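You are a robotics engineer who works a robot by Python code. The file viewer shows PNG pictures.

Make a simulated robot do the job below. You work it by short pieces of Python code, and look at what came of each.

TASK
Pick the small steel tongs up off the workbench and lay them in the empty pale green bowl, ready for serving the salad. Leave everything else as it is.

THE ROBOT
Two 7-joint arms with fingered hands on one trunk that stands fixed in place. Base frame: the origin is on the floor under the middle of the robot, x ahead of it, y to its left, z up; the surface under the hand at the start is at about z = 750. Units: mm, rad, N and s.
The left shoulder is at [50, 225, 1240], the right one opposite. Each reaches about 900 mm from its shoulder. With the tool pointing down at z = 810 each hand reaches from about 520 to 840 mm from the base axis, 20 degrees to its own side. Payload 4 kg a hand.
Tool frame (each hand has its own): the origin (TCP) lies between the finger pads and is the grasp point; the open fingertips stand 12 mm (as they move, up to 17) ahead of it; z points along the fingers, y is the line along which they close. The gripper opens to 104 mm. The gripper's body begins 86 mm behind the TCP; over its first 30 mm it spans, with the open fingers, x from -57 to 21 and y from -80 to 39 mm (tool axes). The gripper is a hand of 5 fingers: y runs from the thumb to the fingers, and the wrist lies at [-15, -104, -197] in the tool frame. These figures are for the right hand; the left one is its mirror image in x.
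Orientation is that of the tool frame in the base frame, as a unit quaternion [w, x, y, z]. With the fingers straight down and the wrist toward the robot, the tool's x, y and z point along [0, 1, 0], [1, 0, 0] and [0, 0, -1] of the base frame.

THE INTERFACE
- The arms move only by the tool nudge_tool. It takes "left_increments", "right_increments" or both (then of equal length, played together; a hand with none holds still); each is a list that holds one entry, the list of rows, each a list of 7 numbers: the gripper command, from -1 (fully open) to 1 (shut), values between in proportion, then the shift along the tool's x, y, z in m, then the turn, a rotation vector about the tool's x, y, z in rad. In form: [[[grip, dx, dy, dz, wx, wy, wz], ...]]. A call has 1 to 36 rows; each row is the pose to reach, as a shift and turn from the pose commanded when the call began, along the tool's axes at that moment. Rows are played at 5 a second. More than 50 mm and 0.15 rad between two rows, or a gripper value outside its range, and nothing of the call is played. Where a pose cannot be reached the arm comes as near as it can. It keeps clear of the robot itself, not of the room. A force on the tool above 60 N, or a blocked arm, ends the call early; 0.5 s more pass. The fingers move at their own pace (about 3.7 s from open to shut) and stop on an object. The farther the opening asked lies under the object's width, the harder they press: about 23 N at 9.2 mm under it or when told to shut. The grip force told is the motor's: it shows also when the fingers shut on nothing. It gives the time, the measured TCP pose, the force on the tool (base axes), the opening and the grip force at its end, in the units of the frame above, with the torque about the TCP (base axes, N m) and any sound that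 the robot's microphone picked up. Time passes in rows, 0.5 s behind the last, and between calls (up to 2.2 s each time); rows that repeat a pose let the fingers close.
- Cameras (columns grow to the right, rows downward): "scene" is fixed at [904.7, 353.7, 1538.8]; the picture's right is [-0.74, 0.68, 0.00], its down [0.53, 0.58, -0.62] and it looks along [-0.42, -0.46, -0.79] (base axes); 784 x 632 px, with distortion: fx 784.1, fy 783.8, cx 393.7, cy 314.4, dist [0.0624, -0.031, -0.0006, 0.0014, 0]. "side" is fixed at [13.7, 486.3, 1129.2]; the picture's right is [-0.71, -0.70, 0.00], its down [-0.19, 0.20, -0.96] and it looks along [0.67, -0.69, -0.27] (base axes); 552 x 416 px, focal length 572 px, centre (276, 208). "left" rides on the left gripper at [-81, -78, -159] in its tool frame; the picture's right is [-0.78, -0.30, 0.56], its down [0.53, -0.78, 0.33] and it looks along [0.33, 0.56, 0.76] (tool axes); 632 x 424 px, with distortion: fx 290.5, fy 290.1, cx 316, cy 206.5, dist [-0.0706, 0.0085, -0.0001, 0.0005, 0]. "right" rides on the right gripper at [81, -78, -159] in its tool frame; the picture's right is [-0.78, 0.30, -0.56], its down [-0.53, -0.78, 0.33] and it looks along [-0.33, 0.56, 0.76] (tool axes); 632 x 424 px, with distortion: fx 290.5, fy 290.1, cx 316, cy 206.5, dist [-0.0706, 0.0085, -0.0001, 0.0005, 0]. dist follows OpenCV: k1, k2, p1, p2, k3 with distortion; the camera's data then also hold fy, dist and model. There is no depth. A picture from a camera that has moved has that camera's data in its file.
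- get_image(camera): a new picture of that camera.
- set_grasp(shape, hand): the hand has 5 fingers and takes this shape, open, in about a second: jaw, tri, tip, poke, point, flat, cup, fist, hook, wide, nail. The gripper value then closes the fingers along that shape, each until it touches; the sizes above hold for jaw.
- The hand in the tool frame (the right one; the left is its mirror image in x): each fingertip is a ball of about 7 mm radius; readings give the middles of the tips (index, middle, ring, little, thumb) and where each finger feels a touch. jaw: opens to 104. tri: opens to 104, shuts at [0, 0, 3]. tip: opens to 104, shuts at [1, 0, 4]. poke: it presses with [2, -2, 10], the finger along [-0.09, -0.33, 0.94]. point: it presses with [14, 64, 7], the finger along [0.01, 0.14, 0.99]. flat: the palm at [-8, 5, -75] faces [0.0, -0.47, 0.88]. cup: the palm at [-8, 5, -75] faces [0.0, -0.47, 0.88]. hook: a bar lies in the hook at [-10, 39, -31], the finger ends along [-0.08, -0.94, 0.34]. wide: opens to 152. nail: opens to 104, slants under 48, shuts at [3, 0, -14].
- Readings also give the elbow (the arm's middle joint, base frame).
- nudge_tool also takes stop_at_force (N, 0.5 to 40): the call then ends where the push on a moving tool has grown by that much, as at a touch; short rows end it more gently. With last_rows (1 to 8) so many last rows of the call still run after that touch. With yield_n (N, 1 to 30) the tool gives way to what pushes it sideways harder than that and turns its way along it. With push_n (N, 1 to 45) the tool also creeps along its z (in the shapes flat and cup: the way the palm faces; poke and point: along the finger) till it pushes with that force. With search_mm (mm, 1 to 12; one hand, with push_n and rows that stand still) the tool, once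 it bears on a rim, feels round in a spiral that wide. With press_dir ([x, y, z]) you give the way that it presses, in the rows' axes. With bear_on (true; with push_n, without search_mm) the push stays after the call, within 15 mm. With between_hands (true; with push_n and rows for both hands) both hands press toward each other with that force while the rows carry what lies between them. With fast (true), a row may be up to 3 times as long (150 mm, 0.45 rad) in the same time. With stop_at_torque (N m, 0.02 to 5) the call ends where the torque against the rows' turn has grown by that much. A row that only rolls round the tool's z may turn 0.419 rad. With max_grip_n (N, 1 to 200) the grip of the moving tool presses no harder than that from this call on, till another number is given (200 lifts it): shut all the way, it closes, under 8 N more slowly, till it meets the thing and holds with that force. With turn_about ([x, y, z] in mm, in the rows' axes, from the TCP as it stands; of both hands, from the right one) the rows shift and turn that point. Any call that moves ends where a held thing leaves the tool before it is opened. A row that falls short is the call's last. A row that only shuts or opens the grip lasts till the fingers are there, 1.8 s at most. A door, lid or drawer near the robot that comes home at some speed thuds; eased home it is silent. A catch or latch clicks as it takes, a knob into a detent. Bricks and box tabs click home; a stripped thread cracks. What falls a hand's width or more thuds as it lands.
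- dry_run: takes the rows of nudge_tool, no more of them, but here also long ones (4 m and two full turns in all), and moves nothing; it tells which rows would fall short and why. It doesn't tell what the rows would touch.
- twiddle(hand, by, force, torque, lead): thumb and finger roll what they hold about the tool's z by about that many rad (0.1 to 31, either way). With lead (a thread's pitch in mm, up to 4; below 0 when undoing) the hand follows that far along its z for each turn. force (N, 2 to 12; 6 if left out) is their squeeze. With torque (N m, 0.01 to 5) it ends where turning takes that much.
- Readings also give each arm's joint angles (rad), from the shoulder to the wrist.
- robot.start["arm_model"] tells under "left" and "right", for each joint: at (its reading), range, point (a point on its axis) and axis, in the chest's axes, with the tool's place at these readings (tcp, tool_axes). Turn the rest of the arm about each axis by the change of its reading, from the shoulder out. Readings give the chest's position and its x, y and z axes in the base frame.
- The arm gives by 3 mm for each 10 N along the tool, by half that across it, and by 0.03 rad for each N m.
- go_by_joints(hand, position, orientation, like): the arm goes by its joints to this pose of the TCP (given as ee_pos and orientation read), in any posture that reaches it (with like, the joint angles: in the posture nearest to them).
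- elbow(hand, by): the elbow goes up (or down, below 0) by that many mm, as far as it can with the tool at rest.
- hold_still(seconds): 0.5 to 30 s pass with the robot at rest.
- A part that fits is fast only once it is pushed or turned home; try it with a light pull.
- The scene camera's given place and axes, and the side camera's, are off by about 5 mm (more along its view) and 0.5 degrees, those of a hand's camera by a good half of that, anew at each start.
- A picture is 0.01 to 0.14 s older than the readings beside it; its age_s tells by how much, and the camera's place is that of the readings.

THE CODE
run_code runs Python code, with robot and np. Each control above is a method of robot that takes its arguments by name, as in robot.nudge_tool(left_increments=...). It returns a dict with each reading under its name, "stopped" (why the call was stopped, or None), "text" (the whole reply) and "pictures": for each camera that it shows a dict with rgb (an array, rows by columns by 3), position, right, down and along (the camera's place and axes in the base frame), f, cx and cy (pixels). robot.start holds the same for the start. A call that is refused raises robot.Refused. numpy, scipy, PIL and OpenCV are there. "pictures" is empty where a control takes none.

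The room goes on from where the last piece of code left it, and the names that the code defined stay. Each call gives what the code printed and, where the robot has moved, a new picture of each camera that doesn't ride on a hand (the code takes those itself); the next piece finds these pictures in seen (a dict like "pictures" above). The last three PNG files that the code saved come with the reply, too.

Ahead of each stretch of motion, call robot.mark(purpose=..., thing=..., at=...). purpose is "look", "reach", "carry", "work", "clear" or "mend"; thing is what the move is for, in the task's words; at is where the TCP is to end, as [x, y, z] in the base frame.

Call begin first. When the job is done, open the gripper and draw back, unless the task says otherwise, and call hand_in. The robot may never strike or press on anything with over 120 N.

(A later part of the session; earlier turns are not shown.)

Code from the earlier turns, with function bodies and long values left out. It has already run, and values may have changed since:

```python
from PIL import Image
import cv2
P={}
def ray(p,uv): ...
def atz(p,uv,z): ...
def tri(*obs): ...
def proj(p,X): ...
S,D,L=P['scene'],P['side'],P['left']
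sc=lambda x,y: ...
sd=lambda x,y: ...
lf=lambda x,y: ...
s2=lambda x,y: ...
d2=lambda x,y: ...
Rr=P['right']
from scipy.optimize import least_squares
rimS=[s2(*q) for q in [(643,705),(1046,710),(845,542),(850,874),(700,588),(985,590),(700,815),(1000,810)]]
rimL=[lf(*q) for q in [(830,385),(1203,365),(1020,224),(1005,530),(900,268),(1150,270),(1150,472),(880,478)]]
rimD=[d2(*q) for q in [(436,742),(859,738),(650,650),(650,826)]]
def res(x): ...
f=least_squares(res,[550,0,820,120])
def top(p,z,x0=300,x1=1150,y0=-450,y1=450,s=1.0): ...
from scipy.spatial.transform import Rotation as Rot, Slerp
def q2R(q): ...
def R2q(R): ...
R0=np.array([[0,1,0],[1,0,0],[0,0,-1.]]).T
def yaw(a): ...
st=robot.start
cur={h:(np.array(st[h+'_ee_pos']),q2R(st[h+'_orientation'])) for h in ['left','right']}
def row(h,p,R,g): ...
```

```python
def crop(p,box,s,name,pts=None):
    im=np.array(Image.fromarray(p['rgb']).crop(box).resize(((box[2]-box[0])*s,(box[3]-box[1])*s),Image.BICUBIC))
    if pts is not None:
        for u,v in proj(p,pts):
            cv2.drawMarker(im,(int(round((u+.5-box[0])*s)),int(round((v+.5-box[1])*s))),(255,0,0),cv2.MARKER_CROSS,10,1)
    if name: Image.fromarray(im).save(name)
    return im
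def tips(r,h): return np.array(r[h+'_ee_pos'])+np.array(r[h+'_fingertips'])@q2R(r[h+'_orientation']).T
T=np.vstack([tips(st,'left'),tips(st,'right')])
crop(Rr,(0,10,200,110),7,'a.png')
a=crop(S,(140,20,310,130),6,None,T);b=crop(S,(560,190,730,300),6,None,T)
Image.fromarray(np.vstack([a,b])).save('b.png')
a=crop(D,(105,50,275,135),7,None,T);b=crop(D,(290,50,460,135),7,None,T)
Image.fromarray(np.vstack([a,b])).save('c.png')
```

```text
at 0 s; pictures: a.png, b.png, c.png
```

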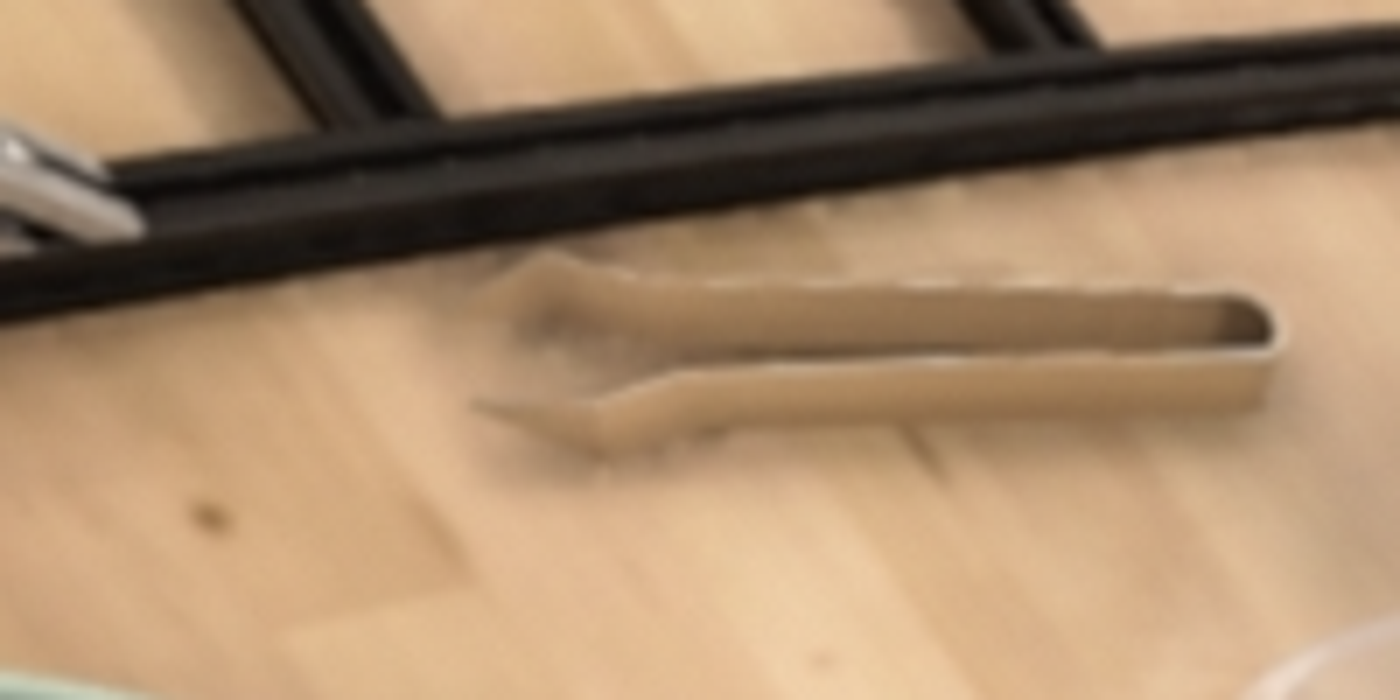

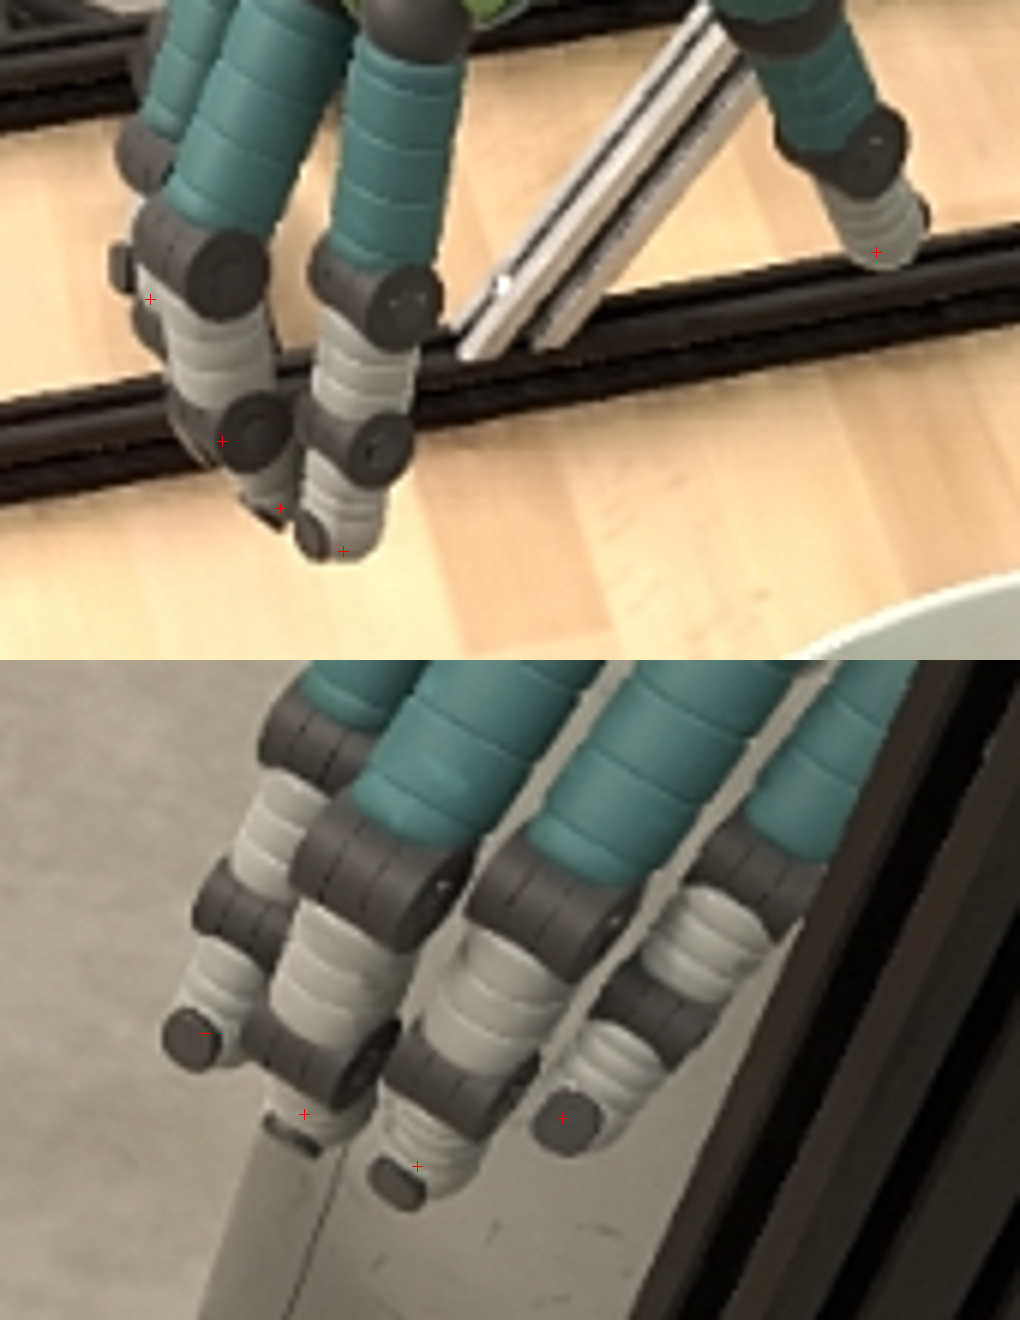

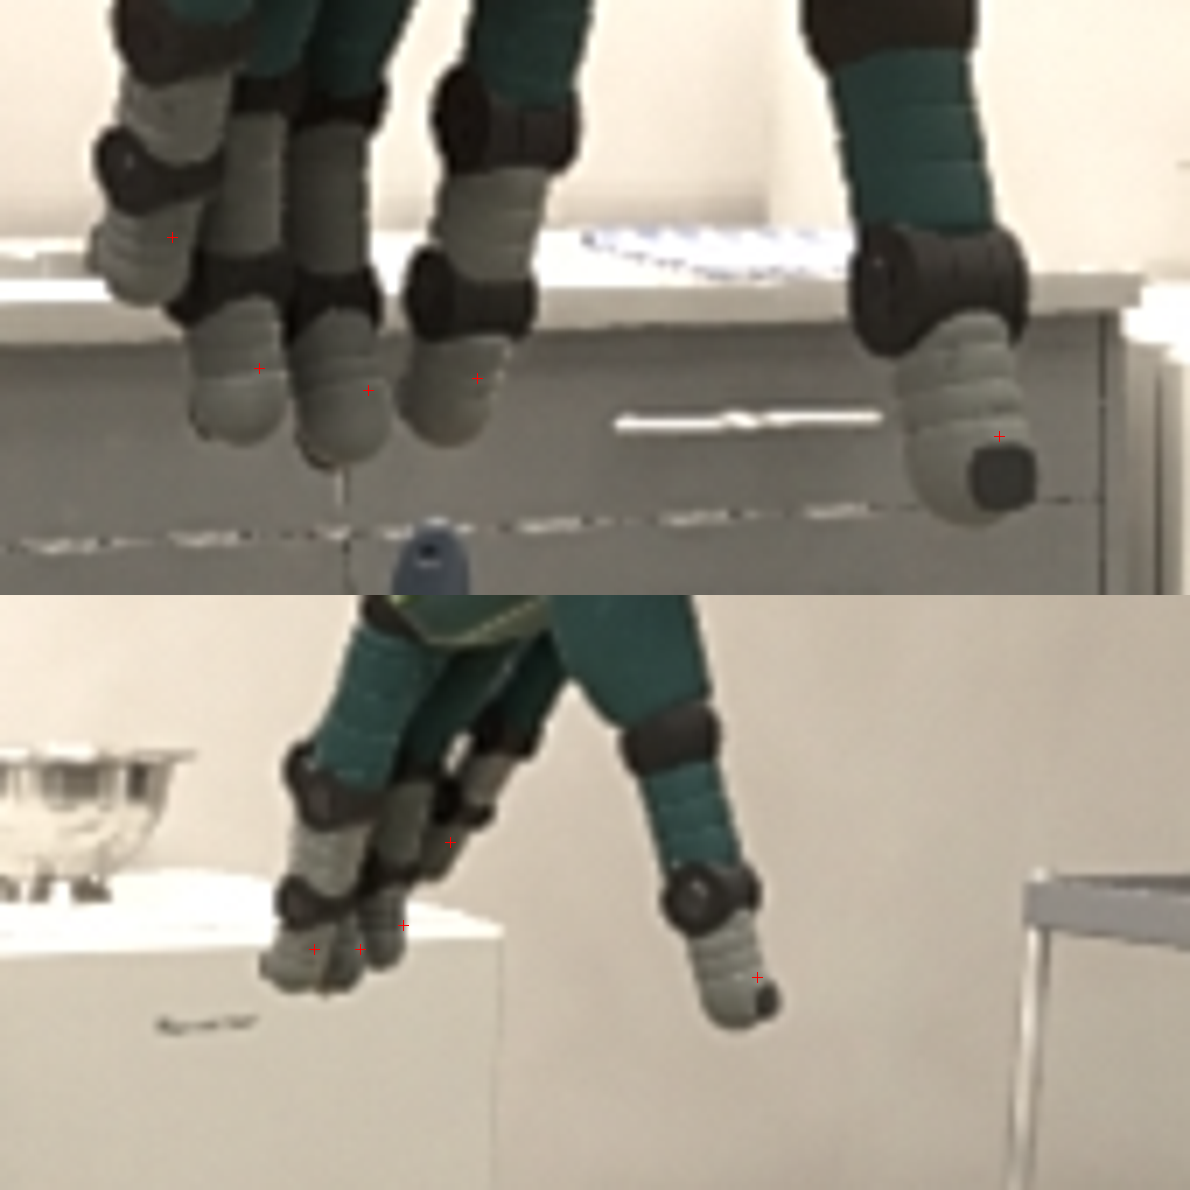

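```python
cr=lambda x0,y0,s:(lambda x,y:(x0+x/s-.5,y0+y/s-.5))
ra=cr(0,10,7); l2=cr(340,30,7); b1=cr(140,20,6); b2=cr(560,190-110,6); c1=cr(105,50,7); c2=cr(290,50-85,7)
OBS={
'ikink':[('scene',S,sc(802,262)),('side',D,sd(466,527)),('left',L,l2(372,660)),('right',Rr,ra(592,402))],
'okink':[('scene',S,sc(802,416)),('side',D,sd(283,550)),('left',L,l2(244,672)),('right',Rr,ra(552,252))],
'itip':[('scene',S,sc(890,301)),('side',D,sd(413,610)),('left',L,l2(340,747)),('right',Rr,ra(472,403))],
'otip':[('scene',S,sc(890,390)),('side',D,sd(314,615))],
'ik0':[('scene',S,sc(722,296)),('side',D,sd(440,497)),('left',L,l2(356,605)),('right',Rr,ra(682,371))],
'ok0':[('scene',S,sc(726,393)),('side',D,sd(328,510)),('left',L,l2(282,610)),('right',Rr,ra(640,277))],
'bend':[('scene',S,sc(158,390)),('side',D,sd(450,285)),('left',L,l2(395,229)),('right',Rr,ra(1277,320))],
'knot':[('scene',S,sc(1079,232)),('side',D,sd(482,746)),('left',L,l2(383,912)),('right',Rr,ra(210,517))],
'knot2':[('scene',S,sc(696,100)),('side',D,sd(724,543)),('left',L,l2(597,587)),('right',Rr,ra(822,658))],
'screw':[('scene',S,sc(1146,404)),('left',L,l2(140,902)),('right',Rr,ra(14,150))],
}
TL,TR=tips(st,'left'),tips(st,'right')
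KN=[('scene',S,b1(345,524),TR[0]),('scene',S,b1(886,232),TR[4]),('scene',S,b2(212,1027),TL[0]),('scene',S,b2(428,1156),TL[2]),('scene',S,b2(586,1108),TL[3]),
('side',D,c1(446,399),TL[0]),('side',D,c1(341,418),TL[1]),('side',D,c1(238,398),TL[2]),('side',D,c1(141,260),TL[3]),('side',D,c1(968,463),TL[4]),
('side',D,c2(297,961),TR[0]),('side',D,c2(735,995),TR[4])]
names=['scene','side','left','right']
def adj(p,d):
    M=np.stack([p['right'],p['down'],p['along']],1); M2=M@Rot.from_rotvec(d[3:]).as_matrix()
    q=dict(p);q['position']=p['position']+M@d[:3];q['right'],q['down'],q['along']=M2.T;return q
def BA():
    keys=list(OBS)
    x0=np.concatenate([np.zeros(24)]+[tri(*[(p,uv) for _,p,uv in OBS[k]])[0] for k in keys])
    def res(x):
        d={n:x[6*i:6*i+6] for i,n in enumerate(names)};r=[]
        for n in names:
            k=1 if n in('scene','side') else .55
            r+=list(d[n]/(k*np.array([3.5,3.5,6,.006,.006,.006])))
        for j,k in enumerate(keys):
            for n,p,uv in OBS[k]: r+=list((proj(adj(p,d[n]),x[24+3*j:27+3*j])[0]-uv)/.5)
        for n,p,uv,X in KN: r+=list((proj(adj(p,d[n]),X)[0]-uv)/1.3)
        return np.array(r)
    f=least_squares(res,x0,x_scale='jac')
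    print('rms',np.sqrt(np.mean(f.fun**2)),np.abs(f.fun).max())
    sg=np.sqrt(np.diag(np.linalg.inv(f.jac.T@f.jac)))
    cal={n:f.x[6*i:6*i+6] for i,n in enumerate(names)}
    pts={k:f.x[24+3*j:27+3*j] for j,k in enumerate(keys)}
    for n in names: print(n,cal[n].round(4))
    for j,k in enumerate(keys): print(k,pts[k].round(1),sg[24+3*j:27+3*j].round(1))
    return cal,pts
np.set_printoptions(suppress=True,linewidth=160)
cal,pts=BA()
S_,D_,L_,R_=[adj(P[n],cal[n]) for n in names]
print('rail top',[atz(S_,s2(*q),770).round(1) for q in [(372,1262),(740,1146),(1150,1015)]])
print('rail foot',[atz(R_,ra(*q),750).round(1) for q in [(0,325),(500,243),(1000,168),(1400,122)]])
def resb(x):
    r=[]
    for p,pp in [(S_,rimS),(L_,rimL),(D_,rimD)]:
        for q in pp: r.append(np.linalg.norm(atz(p,q,x[2])[:2]-x[:2])-x[3])
    return r
f=least_squares(resb,[550,0,820,120]);print('bowl',f.x.round(1),np.round(f.fun,1))
Image.fromarray(top(S_,767,600,940,-140,180,3)).save('t1.png')
a=crop(Rr,(240,130,440,390),4,None,TR);b=crop(L,(192,130,392,390),4,None,TL)
Image.fromarray(np.hstack([a,b])).save('b.png')
```

```text
rms 0.6238272306461327 2.1569647732986255
scene [-2.0663  0.4573  2.9443 -0.0022  0.002  -0.0042]
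side [ 2.3148 -1.8073  0.4248  0.0024  0.0018  0.0039]
left [ 0.0995 -1.0252 -1.3014  0.0006  0.0002 -0.0038]
right [ 0.8113  0.6214  1.3074 -0.002   0.0009  0.    ]
ikink [759.9  55.8 771.5] [1.3 1.  1.7]
okink [784.6  86.4 770.4] [1.3 1.  1.7]
itip [748.4  75.5 762. ] [1.3 1.  1.7]
otip [762.4  93.  762.2] [1.3 1.  1.8]
ik0 [780.   49.9 771.7] [1.3 1.  1.7]
ok0 [794.2  70.  771.7] [1.3 1.  1.7]
bend [896.1 -23.8 774.3] [1.5 1.3 1.9]
knot [698.1  91.2 752.6] [1.2 1.  1.7]
knot2 [749.6  -5.6 752.4] [1.3 1.1 1.7]
screw [723.6 145.1 786.3] [1.2 0.9 1.7]
rail top [array([895.4,  56.1, 770. ]), array([732.8, 131.4, 770. ]), array([530.2, 222.4, 770. ])]
rail foot [array([709.9, 145.3, 750. ]), array([795.3, 106.9, 750. ]), array([905.,  58., 750.]), array([1016.8,    5.7,  750. ])]
bowl [528.4 -10.3 813.8 112.8] [ 1.4  0.6  1.3  3.3  1.8  1.6  0.2 -0.7  0.6 -0.7 -0.3  0.9 -3.8 -3.4 -2.4 -3.6  0.3  0.7  1.5  0.9]
at 0 s; pictures: t1.png, b.png
```

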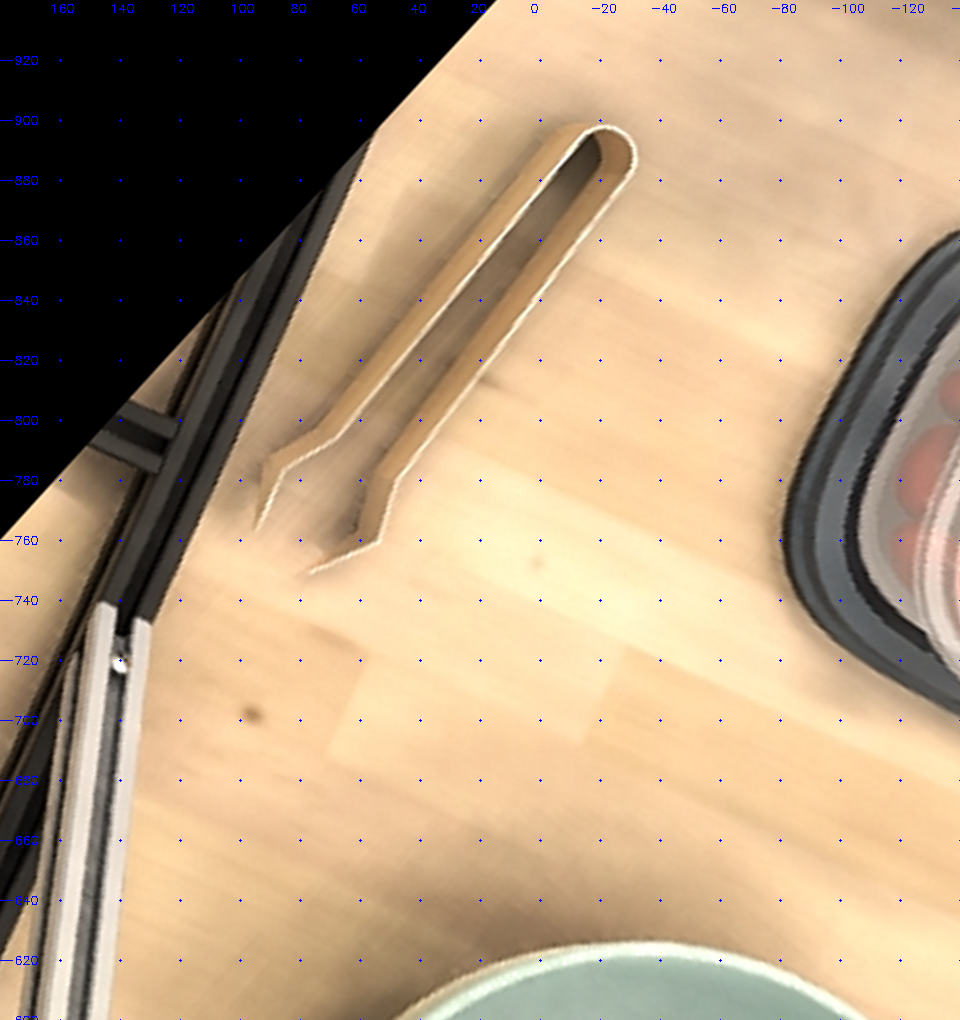

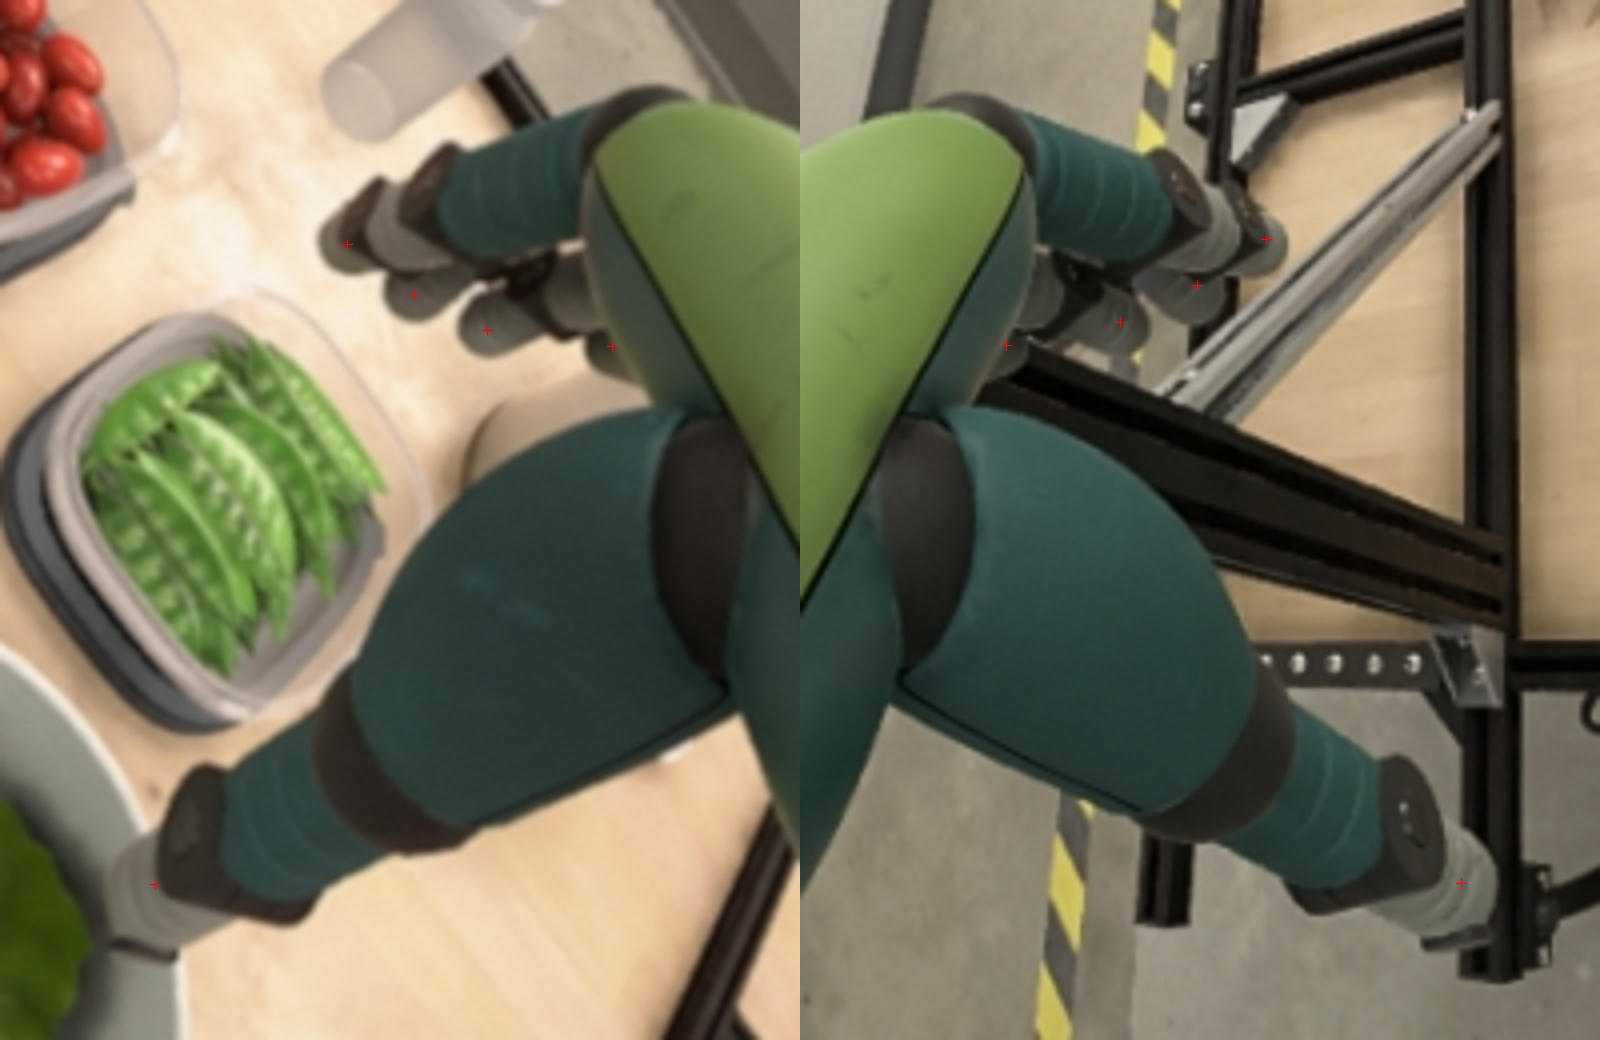

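```python
def ori(psi,roll,pitch=0):
    # roll>0: right hand's index side down; pitch>0: fingers point outward along the closing line
    Rz=Rot.from_euler('z',psi,degrees=True).as_matrix()
    return Rz@Rot.from_euler('y',-pitch,degrees=True).as_matrix()@Rot.from_euler('x',-roll,degrees=True).as_matrix()@R0
print(ori(52,30).round(2))
SH=np.array([50,-225,1240.]);WR=np.array([-15,-104,-197.])
def wd(p,R): return np.linalg.norm(p+R@WR-SH)
def idx(g): return np.array([6,g/2+7,3.3])
def hand(g):
    h=g/2+7;k=h/59;out=[]
    ch=[[(6,h,3,7.5),(8,h+8*(1-k)-3*k,-13,10),(10,53*k+32*(1-k),-36,11),(12,33,-75,13)],
        [(-11,h,4,7.5),(-11,h+6,-12,10),(-10,60*k+45*(1-k),-34,11),(-8,35,-75,13)],
        [(-28,h,0,7.5),(-28,h+6,-16,10),(-28,56*k+42*(1-k),-38,11),(-28,30,-78,13)],
        [(-43,h,-16,7.5),(-46,48*k+35*(1-k),-50,11),(-46,22,-85,13)],
        [(0,-h-1,2,9),(0,-50*k-15*(1-k),-22,12),(0,-38*k-26*(1-k),-55,13),(0,-33,-80,20),(0,-40,-110,22),(-15,-104,-197,42)],
        [(-15,-104,-197,20),(81,-78,-159,30)]]
    for c in ch:
        c=np.array(c,float)
        for a,b in zip(c[:-1],c[1:]): out+=list(np.linspace(a,b,6))
    return np.array(out)
BC=np.array([528.4,-10.3])
prof=np.array([[55,752],[72,757],[88,770],[102,788],[111,804],[115,814]])
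prof=np.vstack([np.linspace(a,b,8) for a,b in zip(prof[:-1],prof[1:])])
def clear(p,R,g):
    H=hand(g);X=p+H[:,:3]@R.T
    rz=np.stack([np.linalg.norm(X[:,:2]-BC,axis=1),X[:,2]],1)
    d=np.linalg.norm(rz[:,None]-prof[None],axis=2).min(1)-H[:,3]
    return round(d.min(),1),H[d.argmin(),:3].round()
mid=(pts['itip']+pts['otip'])[:2]/2;ax=(pts['bend'][:2]-mid);Ln=np.linalg.norm(ax);ax/=Ln;nr=np.array([-ax[1],ax[0]])
com=pts['bend'][:2]-85*ax;th0=np.arctan2(ax[1],ax[0]);print(Ln,np.degrees(th0),com)
loc={k:np.array([(v[:2]-com)@ax,(v[:2]-com)@nr]).round(1) for k,v in pts.items()};print(loc)
poly=np.array([[-92.5,-11.3],[-71,-19.7],[-52.5,-12.3],[75,-10.5],[82.5,-7.4],[85.5,0],[82.5,7.4],[75,10.5],[-52.5,12.3],[-71,19.7],[-92.5,11.3]])
def sim(poses,rho=60,mu=.9):
    c=com.copy();th=th0;prev=None
    for p,R,g in poses:
        F=[(p+R@idx(g))[:2],(p+R@np.array([-11,g/2+7,4]))[:2]]
        if prev is not None:
          for it in range(3):
            for f,f0 in zip(F,prev):
                M=np.array([[np.cos(th),-np.sin(th)],[np.sin(th),np.cos(th)]]);W=c+poly@M.T
                a=W[:-1];e=W[1:]-a;t=np.clip(((f-a)*e).sum(1)/(e*e).sum(1),0,1);q=a+t[:,None]*e;d=np.linalg.norm(q-f,axis=1);i=d.argmin()
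                if d[i]<7.6:
                    n=(q[i]-f)/d[i];tt=np.array([-n[1],n[0]]);r=q[i]-c;rp=np.array([-r[1],r[0]]);A=np.eye(2)+np.outer(rp,rp)/rho**2
                    Fc=np.linalg.solve(A,n*(7.6-d[i])+tt*((f-f0)@tt)*(it==0))
                    if abs(Fc@tt)>mu*(Fc@n):
                        u=n+mu*np.sign(Fc@tt)*tt;Fc=u*(7.6-d[i])/max(n@A@u,.2)
                    c=c+Fc;th+=rp@Fc/rho**2
        prev=F
    return c,np.degrees(th)
I0=np.array([775,68,761.5])
def rake(az,Ld,psi1=65,pitch1=-12,g1=56,n=300):
    out=[]
    for t in np.linspace(0,1,n):
        g=104+(g1-104)*t;R=ori(53+(psi1-53)*t,30,pitch1*t);I=I0+Ld*t*np.array([np.cos(np.radians(az)),np.sin(np.radians(az)),0])
        out.append((I-R@idx(g),R,g))
    return out
for az in (180,190,200,210):
  for Ld in (85,100,115):
    ps=rake(az,Ld);c,th=sim(ps);Rg=ori(th+90,28)
    print(az,Ld,'wd0',round(wd(*ps[0][:2])),'com',c.round(),round(th),'grasp wd',round(wd(np.array([*c,766]),Rg)),'clear',min((clear(*q) for q in ps[::23]),key=lambda x:x[0]))
```

```text
[[-0.68  0.62  0.39]
 [ 0.53  0.79 -0.31]
 [-0.5   0.   -0.87]]
177.3629232338527 -37.53064499367169 [828.68188409  27.98918617]
{'ikink': array([-71.5, -19.9]), 'okink': array([-70.5,  19.5]), 'itip': array([-92.6, -11.2]), 'otip': array([-92.1,  11.2]), 'ik0': array([-51.9, -12.3]), 'ok0': array([-52.9,  12.3]), 'bend': array([85., -0.]), 'knot': array([-142.1,  -29.5]), 'knot2': array([-42.3, -74.8]), 'screw': array([-154.6,   28.9])}
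180 85 wd0 669 com [797.  30.] -23 grasp wd 723 clear (np.float64(-2.0), array([  0., -34., -42.]))
180 100 wd0 669 com [796.  30.] -23 grasp wd 723 clear (np.float64(-10.6), array([  0., -35., -35.]))
180 115 wd0 669 com [796.  29.] -22 grasp wd 723 clear (np.float64(-11.1), array([  0., -37., -29.]))
190 85 wd0 669 com [786.  27.] -19 grasp wd 716 clear (np.float64(-3.6), array([  0., -34., -42.]))
190 100 wd0 669 com [779.  26.] -15 grasp wd 712 clear (np.float64(-11.4), array([  0., -35., -29.]))
190 115 wd0 669 com [779.  25.] -14 grasp wd 712 clear (np.float64(-11.4), array([  0., -37., -35.]))
200 85 wd0 669 com [779.  22.] -15 grasp wd 710 clear (np.float64(-1.1), array([  0., -34., -42.]))
200 100 wd0 669 com [772.  20.] -11 grasp wd 707 clear (np.float64(-11.7), array([  0., -35., -35.]))
200 115 wd0 669 com [767.  18.] -8 grasp wd 706 clear (np.float64(-11.3), array([  0., -36., -35.]))
210 85 wd0 669 com [782.  15.] -13 grasp wd 714 clear (np.float64(4.7), array([  0., -34., -48.]))
210 100 wd0 669 com [774.  11.] -8 grasp wd 710 clear (np.float64(-6.2), array([  0., -34., -42.]))
210 115 wd0 669 com [766.   8.] -4 grasp wd 708 clear (np.float64(-10.7), array([  0., -35., -35.]))
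at 0 s; pictures: none, as the robot has not moved
```

```python
Ra=ori(64,30);I0=np.array([771,67.5,761.5]);Pa=I0-Ra@idx(104)
Rb=ori(72,22);Pb=np.array([722,18,767.])
Rc=ori(60,17);Pc=np.array([470,20,795.])
print(Pa,wd(Pa,Ra),clear(Pa,Ra,104),wd(Pb,Rb),clear(Pb,Rb,0),clear(Pc,Rc,0))
def lerp(A,B,t):
    return A[0]+(B[0]-A[0])*t, A[1]@Rot.from_rotvec(Rot.from_matrix(A[1].T@B[1]).as_rotvec()*t).as_matrix()
for mu in (.5,.9,1.3):
    ps=[(*lerp((Pa,Ra),(Pb,Rb),t),104*(1-t)) for t in np.linspace(0,.95,300)]
    c,th=sim(ps,mu=mu);a=np.array([np.cos(np.radians(th)),np.sin(np.radians(th))]);I=(ps[-1][0]+ps[-1][1]@idx(ps[-1][2]))[:2]
    print(mu,c.round(),round(th),'index along',round((I-c)@a,1),round((I-c)@[-a[1],a[0]],1))
up=np.array([0,0,1.])
W=[cur['right'],(Pa+40*up,Ra),(Pa,Ra),(Pb,Rb),(Pb+90*up,Rb),(Pc+65*up,Rc),(Pc,Rc)]
rows=[]
for (A,B),n in zip(zip(W[:-1],W[1:]),[10,3,4,4,8,3]):
    for t in np.linspace(0,1,n+1)[1:]: rows.append(row('right',*lerp(A,B,t),-1))
r=robot.dry_run(right_increments=[rows]);print(r['text'])
```

```text
[748.32336302  12.91662036 767.35788383] 671.9248041134628 (np.float64(37.7), array([  0., -36., -92.])) 668.7923812847903 (np.float64(28.4), array([  0., -33., -80.])) (np.float64(15.7), array([ 10.,  34., -36.]))
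0.5 [802.  15.] -15 index along -80.6 -7.8
0.9 [801.  14.] -16 index along -79.7 -8.0
1.3 [801.  13.] -17 index along -79.4 -8.1
every row is in reach
right fingertips at the last pose, as now bent (base frame): [[495.0, 73.0, 790.0], [510.0, 65.0, 794.0], [523.0, 58.0, 803.0], [529.0, 52.0, 826.0], [441.0, -31.0, 793.0]]
at 0 s; pictures: scene, side
```

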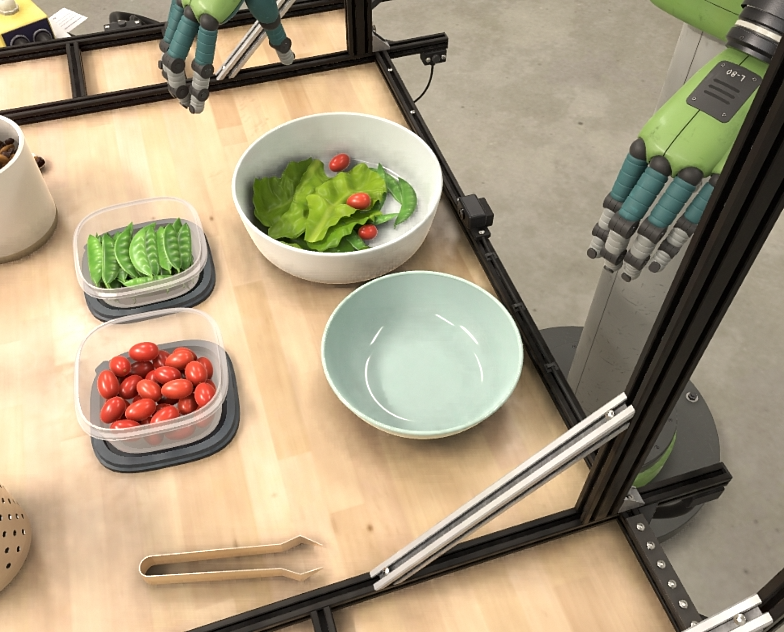

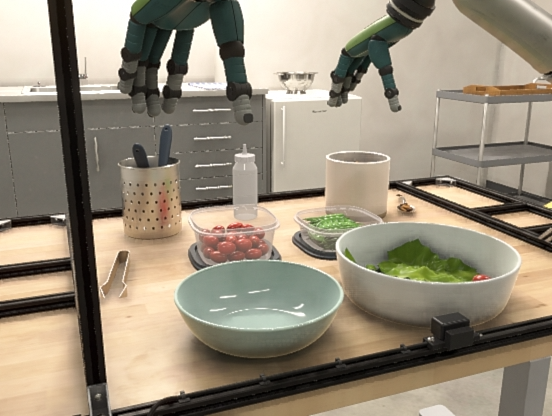

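```python
Ra=ori(60,30);I0=np.array([775,66,761.]);Pa=I0-Ra@idx(104);print(Pa,wd(Pa,Ra))
for Pb,psi,rl in [((746,13),66,30),((742,12),70,30),((740,5),68,27),((736,0),70,25),((736,8),72,27),((732,-5),70,23),((742,0),64,26)]:
  Pb=np.array([*Pb,767.]);Rb=ori(psi,rl);o=[]
  for mu in (.5,1.1):
    ps=[(*lerp((Pa,Ra),(Pb,Rb),t),104*(1-t)) for t in np.linspace(0,.95,300)]
    c,th=sim(ps,mu=mu);a=np.array([np.cos(np.radians(th)),np.sin(np.radians(th))]);I=(ps[-1][0]+ps[-1][1]@idx(ps[-1][2]))[:2]
    o.append((c.round().tolist(),round(th),float(round((I-c)@a,1)),float(round((I-c)@[-a[1],a[0]],1))))
  print(Pb,psi,rl,round(wd(Pb,Rb)),o)
print('tomato box rim',tri((S_,s2(175,868)),(R_,lf(352,225))),tri((S_,s2(450,790)),(L_,lf(915,110))))
```

```text
[748.57105808  13.13142497 766.85788383] 671.7396710496158
[746.  13. 767.] 66 30 671 [([808.0, 7.0], -17, -63.1, -2.8), ([808.0, 7.0], -17, -63.1, -2.8)]
[742.  12. 767.] 70 30 669 [([804.0, 8.0], -17, -63.6, -3.6), ([804.0, 8.0], -17, -63.6, -3.6)]
[740.   5. 767.] 68 27 669 [([803.0, 3.0], -14, -63.3, -2.3), ([802.0, 3.0], -14, -63.1, -2.3)]
[736.   0. 767.] 70 25 669 [([799.0, 1.0], -11, -64.0, -2.2), ([799.0, 1.0], -12, -63.1, -2.2)]
[736.   8. 767.] 72 27 669 [([801.0, 6.0], -14, -65.7, -3.5), ([799.0, 6.0], -15, -63.9, -3.6)]
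[732.  -5. 767.] 70 23 669 [([797.0, -2.0], -9, -65.3, -1.5), ([795.0, -2.0], -9, -62.9, -1.6)]
[742.   0. 767.] 64 26 669 [([804.0, -1.0], -12, -62.3, -0.7), ([804.0, -1.0], -12, -62.1, -0.7)]
tomato box rim (array([ 820.9, -118.8,  804.8]), [59.4, 59.4]) (array([738.1, -87.6, 843.5]), [0.4, 0.4])
at 0 s; pictures: none, as the robot has not moved
```

```python
ss=lambda t:t*t*(3-2*t)
def play(poses,**kw):
    global last
    r=robot.nudge_tool(right_increments=[[row('right',*q) for q in poses]],**kw)
    last=r
    if r['stopped']: cur['right']=(np.array(r['right_ee_pos']),q2R(r['right_orientation']))
    else: cur['right']=(np.array(poses[-1][0],float),poses[-1][1])
    print('\n'.join(l for l in r['text'].split('\n') if not l.startswith(('left','chest'))))
    print('stopped',r['stopped'],'| aim',np.round(poses[-1][0],1),'rot err',Rot.from_matrix(poses[-1][1].T@q2R(r['right_orientation'])).as_rotvec().round(4));print(tips(r,'right').round(1))
    return r
def snap():
    global RAW,C
    RAW={n:robot.get_image(camera=n)['pictures'][n] for n in names};C={n:adj(RAW[n],cal[n]) for n in names}
def around(n,X,w,h,s,pts=None):
    u,v=proj(C[n],X)[0].astype(int);return crop(C[n],(u-w//2,v-h//2,u+w//2,v+h//2),s,None,pts)
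Ra=ori(60,30);I0=np.array([773.5,67,761.]);Pa=I0-Ra@idx(104)
Ph=Pa+32*up
robot.mark(purpose='reach',thing='small steel tongs',at=Pa.round().tolist())
r=robot.set_grasp(shape='tri',hand='right');print(r['right_fingertips'])
A=cur['right'];Cp=np.array([715,-5,975.]);ps=[]
for t in np.linspace(0,1,19)[1:]:
    s=ss(t);ps.append(((1-s)**2*A[0]+2*s*(1-s)*Cp+s*s*Ph,lerp(A,(Ph,Ra),s)[1],-1))
print([round(wd(p,R)) for p,R,g in ps])
d=robot.dry_run(right_increments=[[row('right',*q) for q in ps]]);print(d['text'])
if 'every row is in reach' in d['text']:
    play(ps);snap()
    T=tips(last,'right')
    Image.fromarray(C['right']['rgb']).resize((1264,848),Image.LANCZOS).save('a.png')
    Image.fromarray(np.hstack([around('scene',[785,50,780],160,160,5,T),around('left',[785,50,780],100,100,8,T)])).save('b.png')
    Image.fromarray(around('side',[770,30,790],160,110,7,T)).save('c.png')
```

```text
[[8.3, 58.2, 2.9], [-8.9, 59.1, 4.6], [-24.7, -7.9, -49.6], [-35.7, -9.7, -55.8], [0.4, -59.0, 2.0]]
[405, 411, 420, 434, 451, 471, 493, 517, 540, 562, 583, 601, 618, 631, 642, 650, 656, 657]
every row is in reach
right fingertips at the last pose, as now bent (base frame): [[771.0, 67.0, 793.0], [785.0, 60.0, 800.0], [740.0, 9.0, 855.0], [745.0, 4.0, 865.0], [718.0, -37.0, 797.0]]
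clock: 4.8
right_ee_pos: [748.0, 11.7, 800.2]
right_orientation: [0.25, 0.249, 0.933, -0.067]
right_contact_force: [-0.7, -0.9, -0.4]
right_moment: [-0.03, 0.03, -0.01]
right_grip_width: 101.8
right_grip_force: 0.2
right_shape: tri
right_fingertips: [[8.3, 58.2, 2.9], [-8.9, 59.1, 4.6], [-25.3, -6.9, -55.1], [-35.9, -9.5, -61.4], [-0.9, -59.8, 1.4]]
right_joint angles: [0.991, -0.009, -1.103, 0.66, 0.677, -0.576, -0.511]
right_elbow: [344.6, -202.4, 1056.0]
right joints allow a turn about the tool's z of: [1.222, -0.349]
stopped None | aim [747.1  14.1 798.9] rot err [-0.0005 -0.0001 -0.0019]
[[772.   65.  793.5]
 [786.1  57.9 800.6]
 [739.7   8.6 860.6]
 [743.6   3.3 871.3]
 [719.5 -40.9 799.5]]
at 5 s; pictures: scene, side, a.png, b.png, c.png
```

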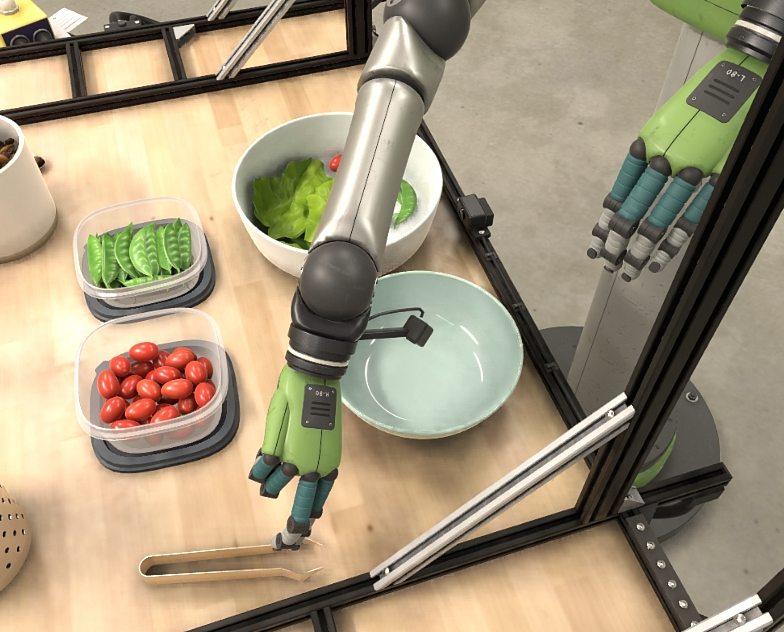

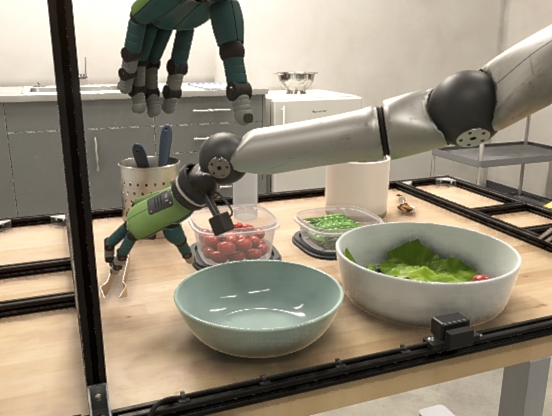

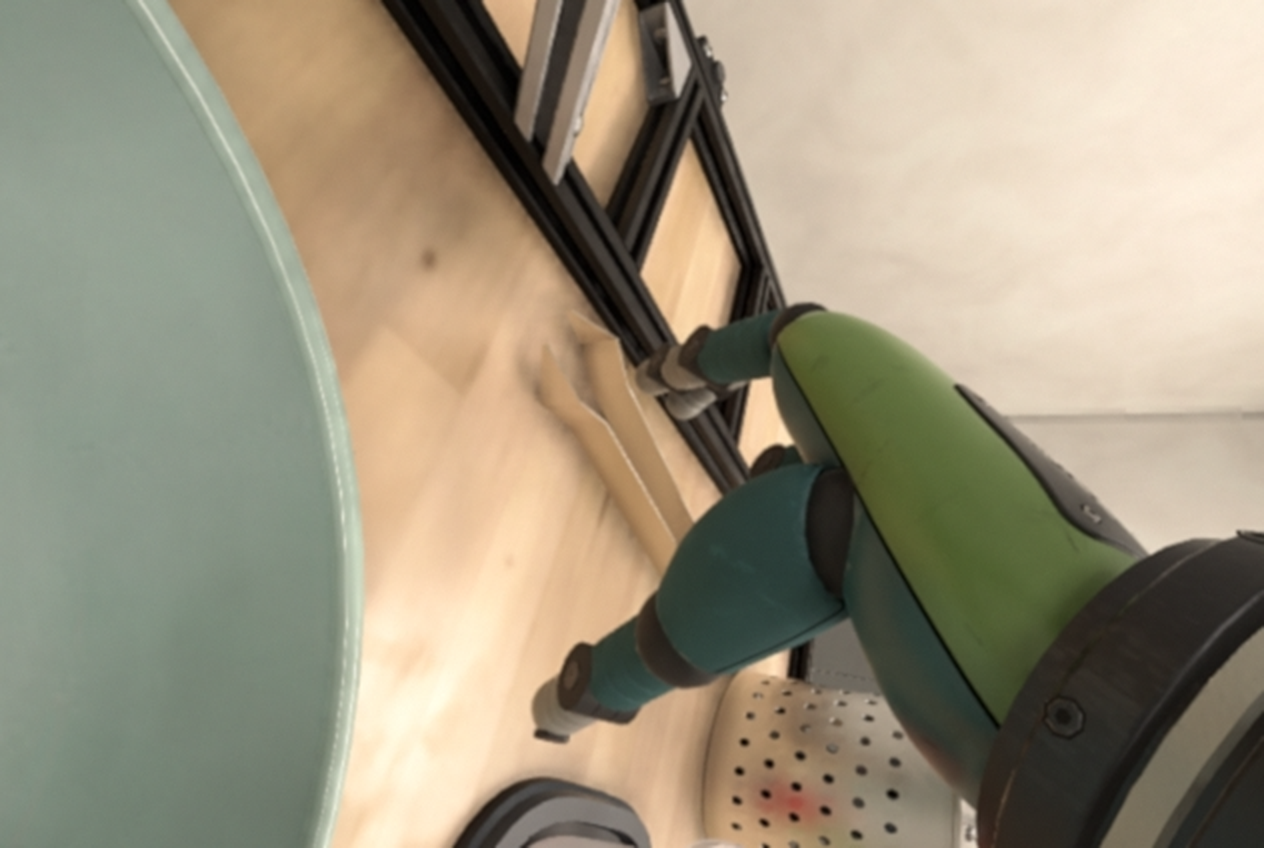

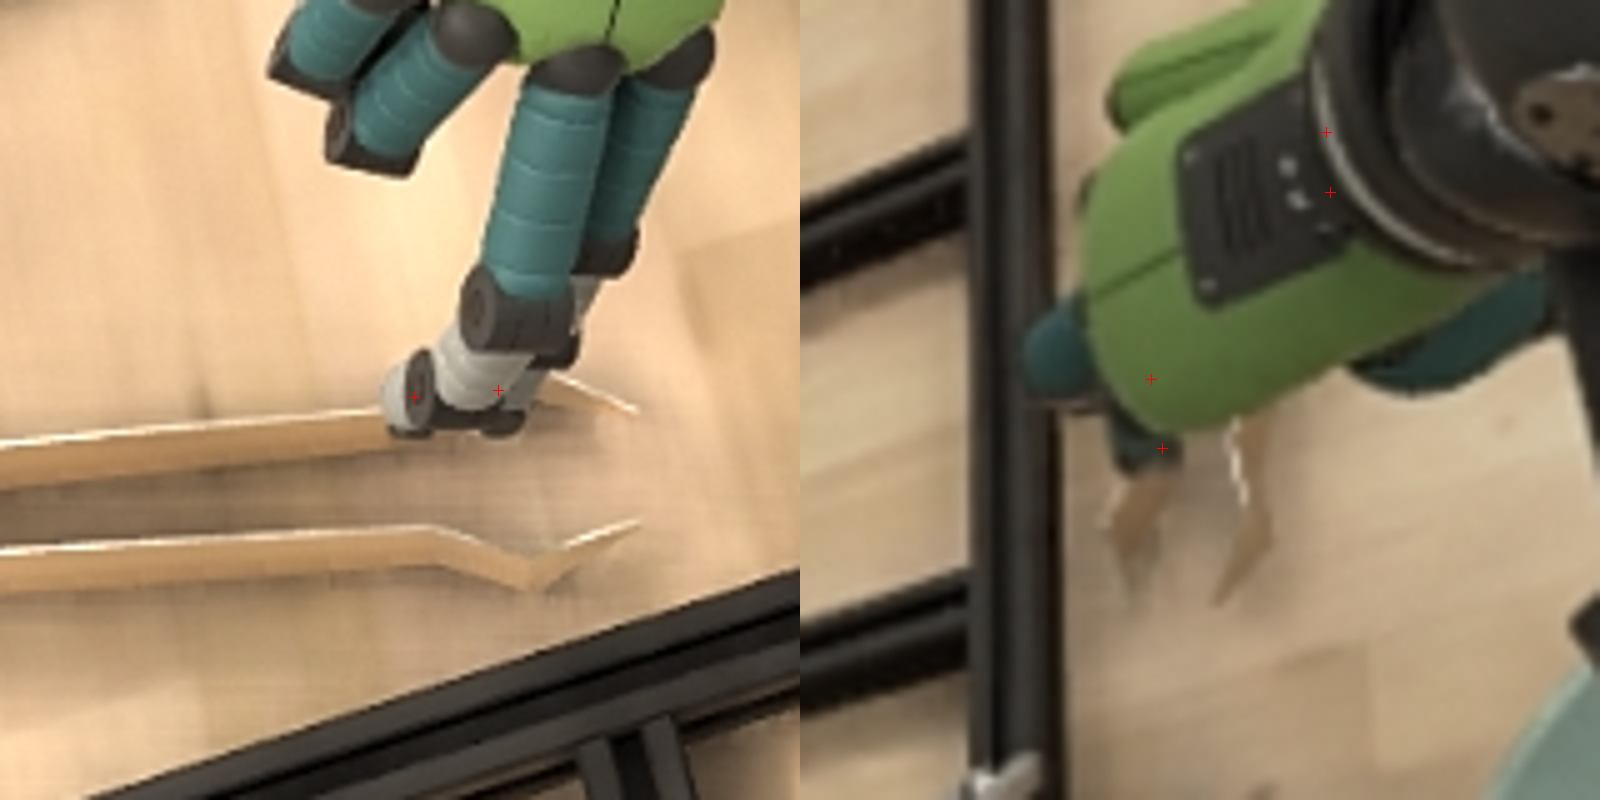

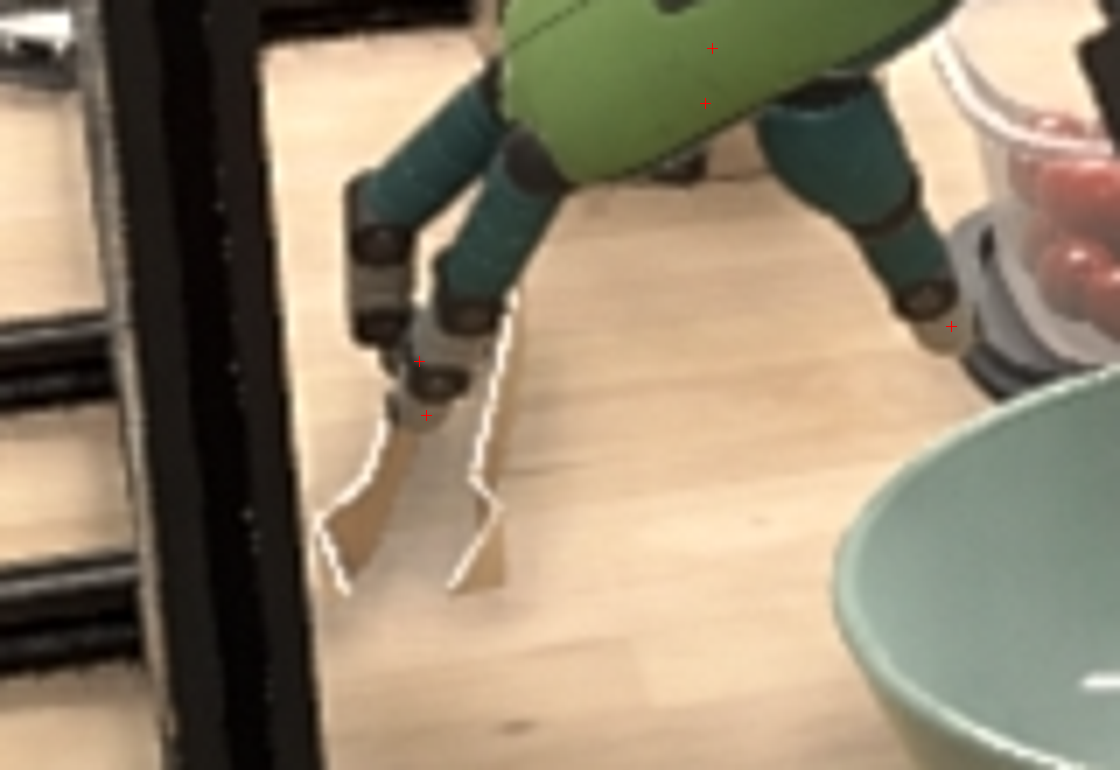

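```python
R1=RAW['right']
crop(C['right'],(200,110,370,300),6,'a.png',np.vstack([list(pts.values()),T]))
crop(C['right'],(250,145,340,230),12,'b.png')
print({k:proj(C['right'],v)[0].round(1) for k,v in pts.items()})
r=robot.get_image(camera='right');print(r['text'])
print(R1['position'], np.array(last['right_ee_pos'])+q2R(last['right_orientation'])@np.array([81,-78.5,-159]))
```

```text
{'ikink': array([291.3, 198.2]), 'okink': array([309.1, 168.2]), 'itip': array([274.3, 170.2]), 'otip': array([286.9, 153.9]), 'ik0': array([304.7, 209.7]), 'ok0': array([314.8, 189.2]), 'bend': array([356.1, 289.1]), 'knot': array([216.8, 127.3]), 'knot2': array([256.3, 278. ]), 'screw': array([289.4,  60.5])}
taken
[578.2  18.7 896.6] [579.15156797  18.27910822 897.41714013]
at 5 s; pictures: a.png, b.png
```

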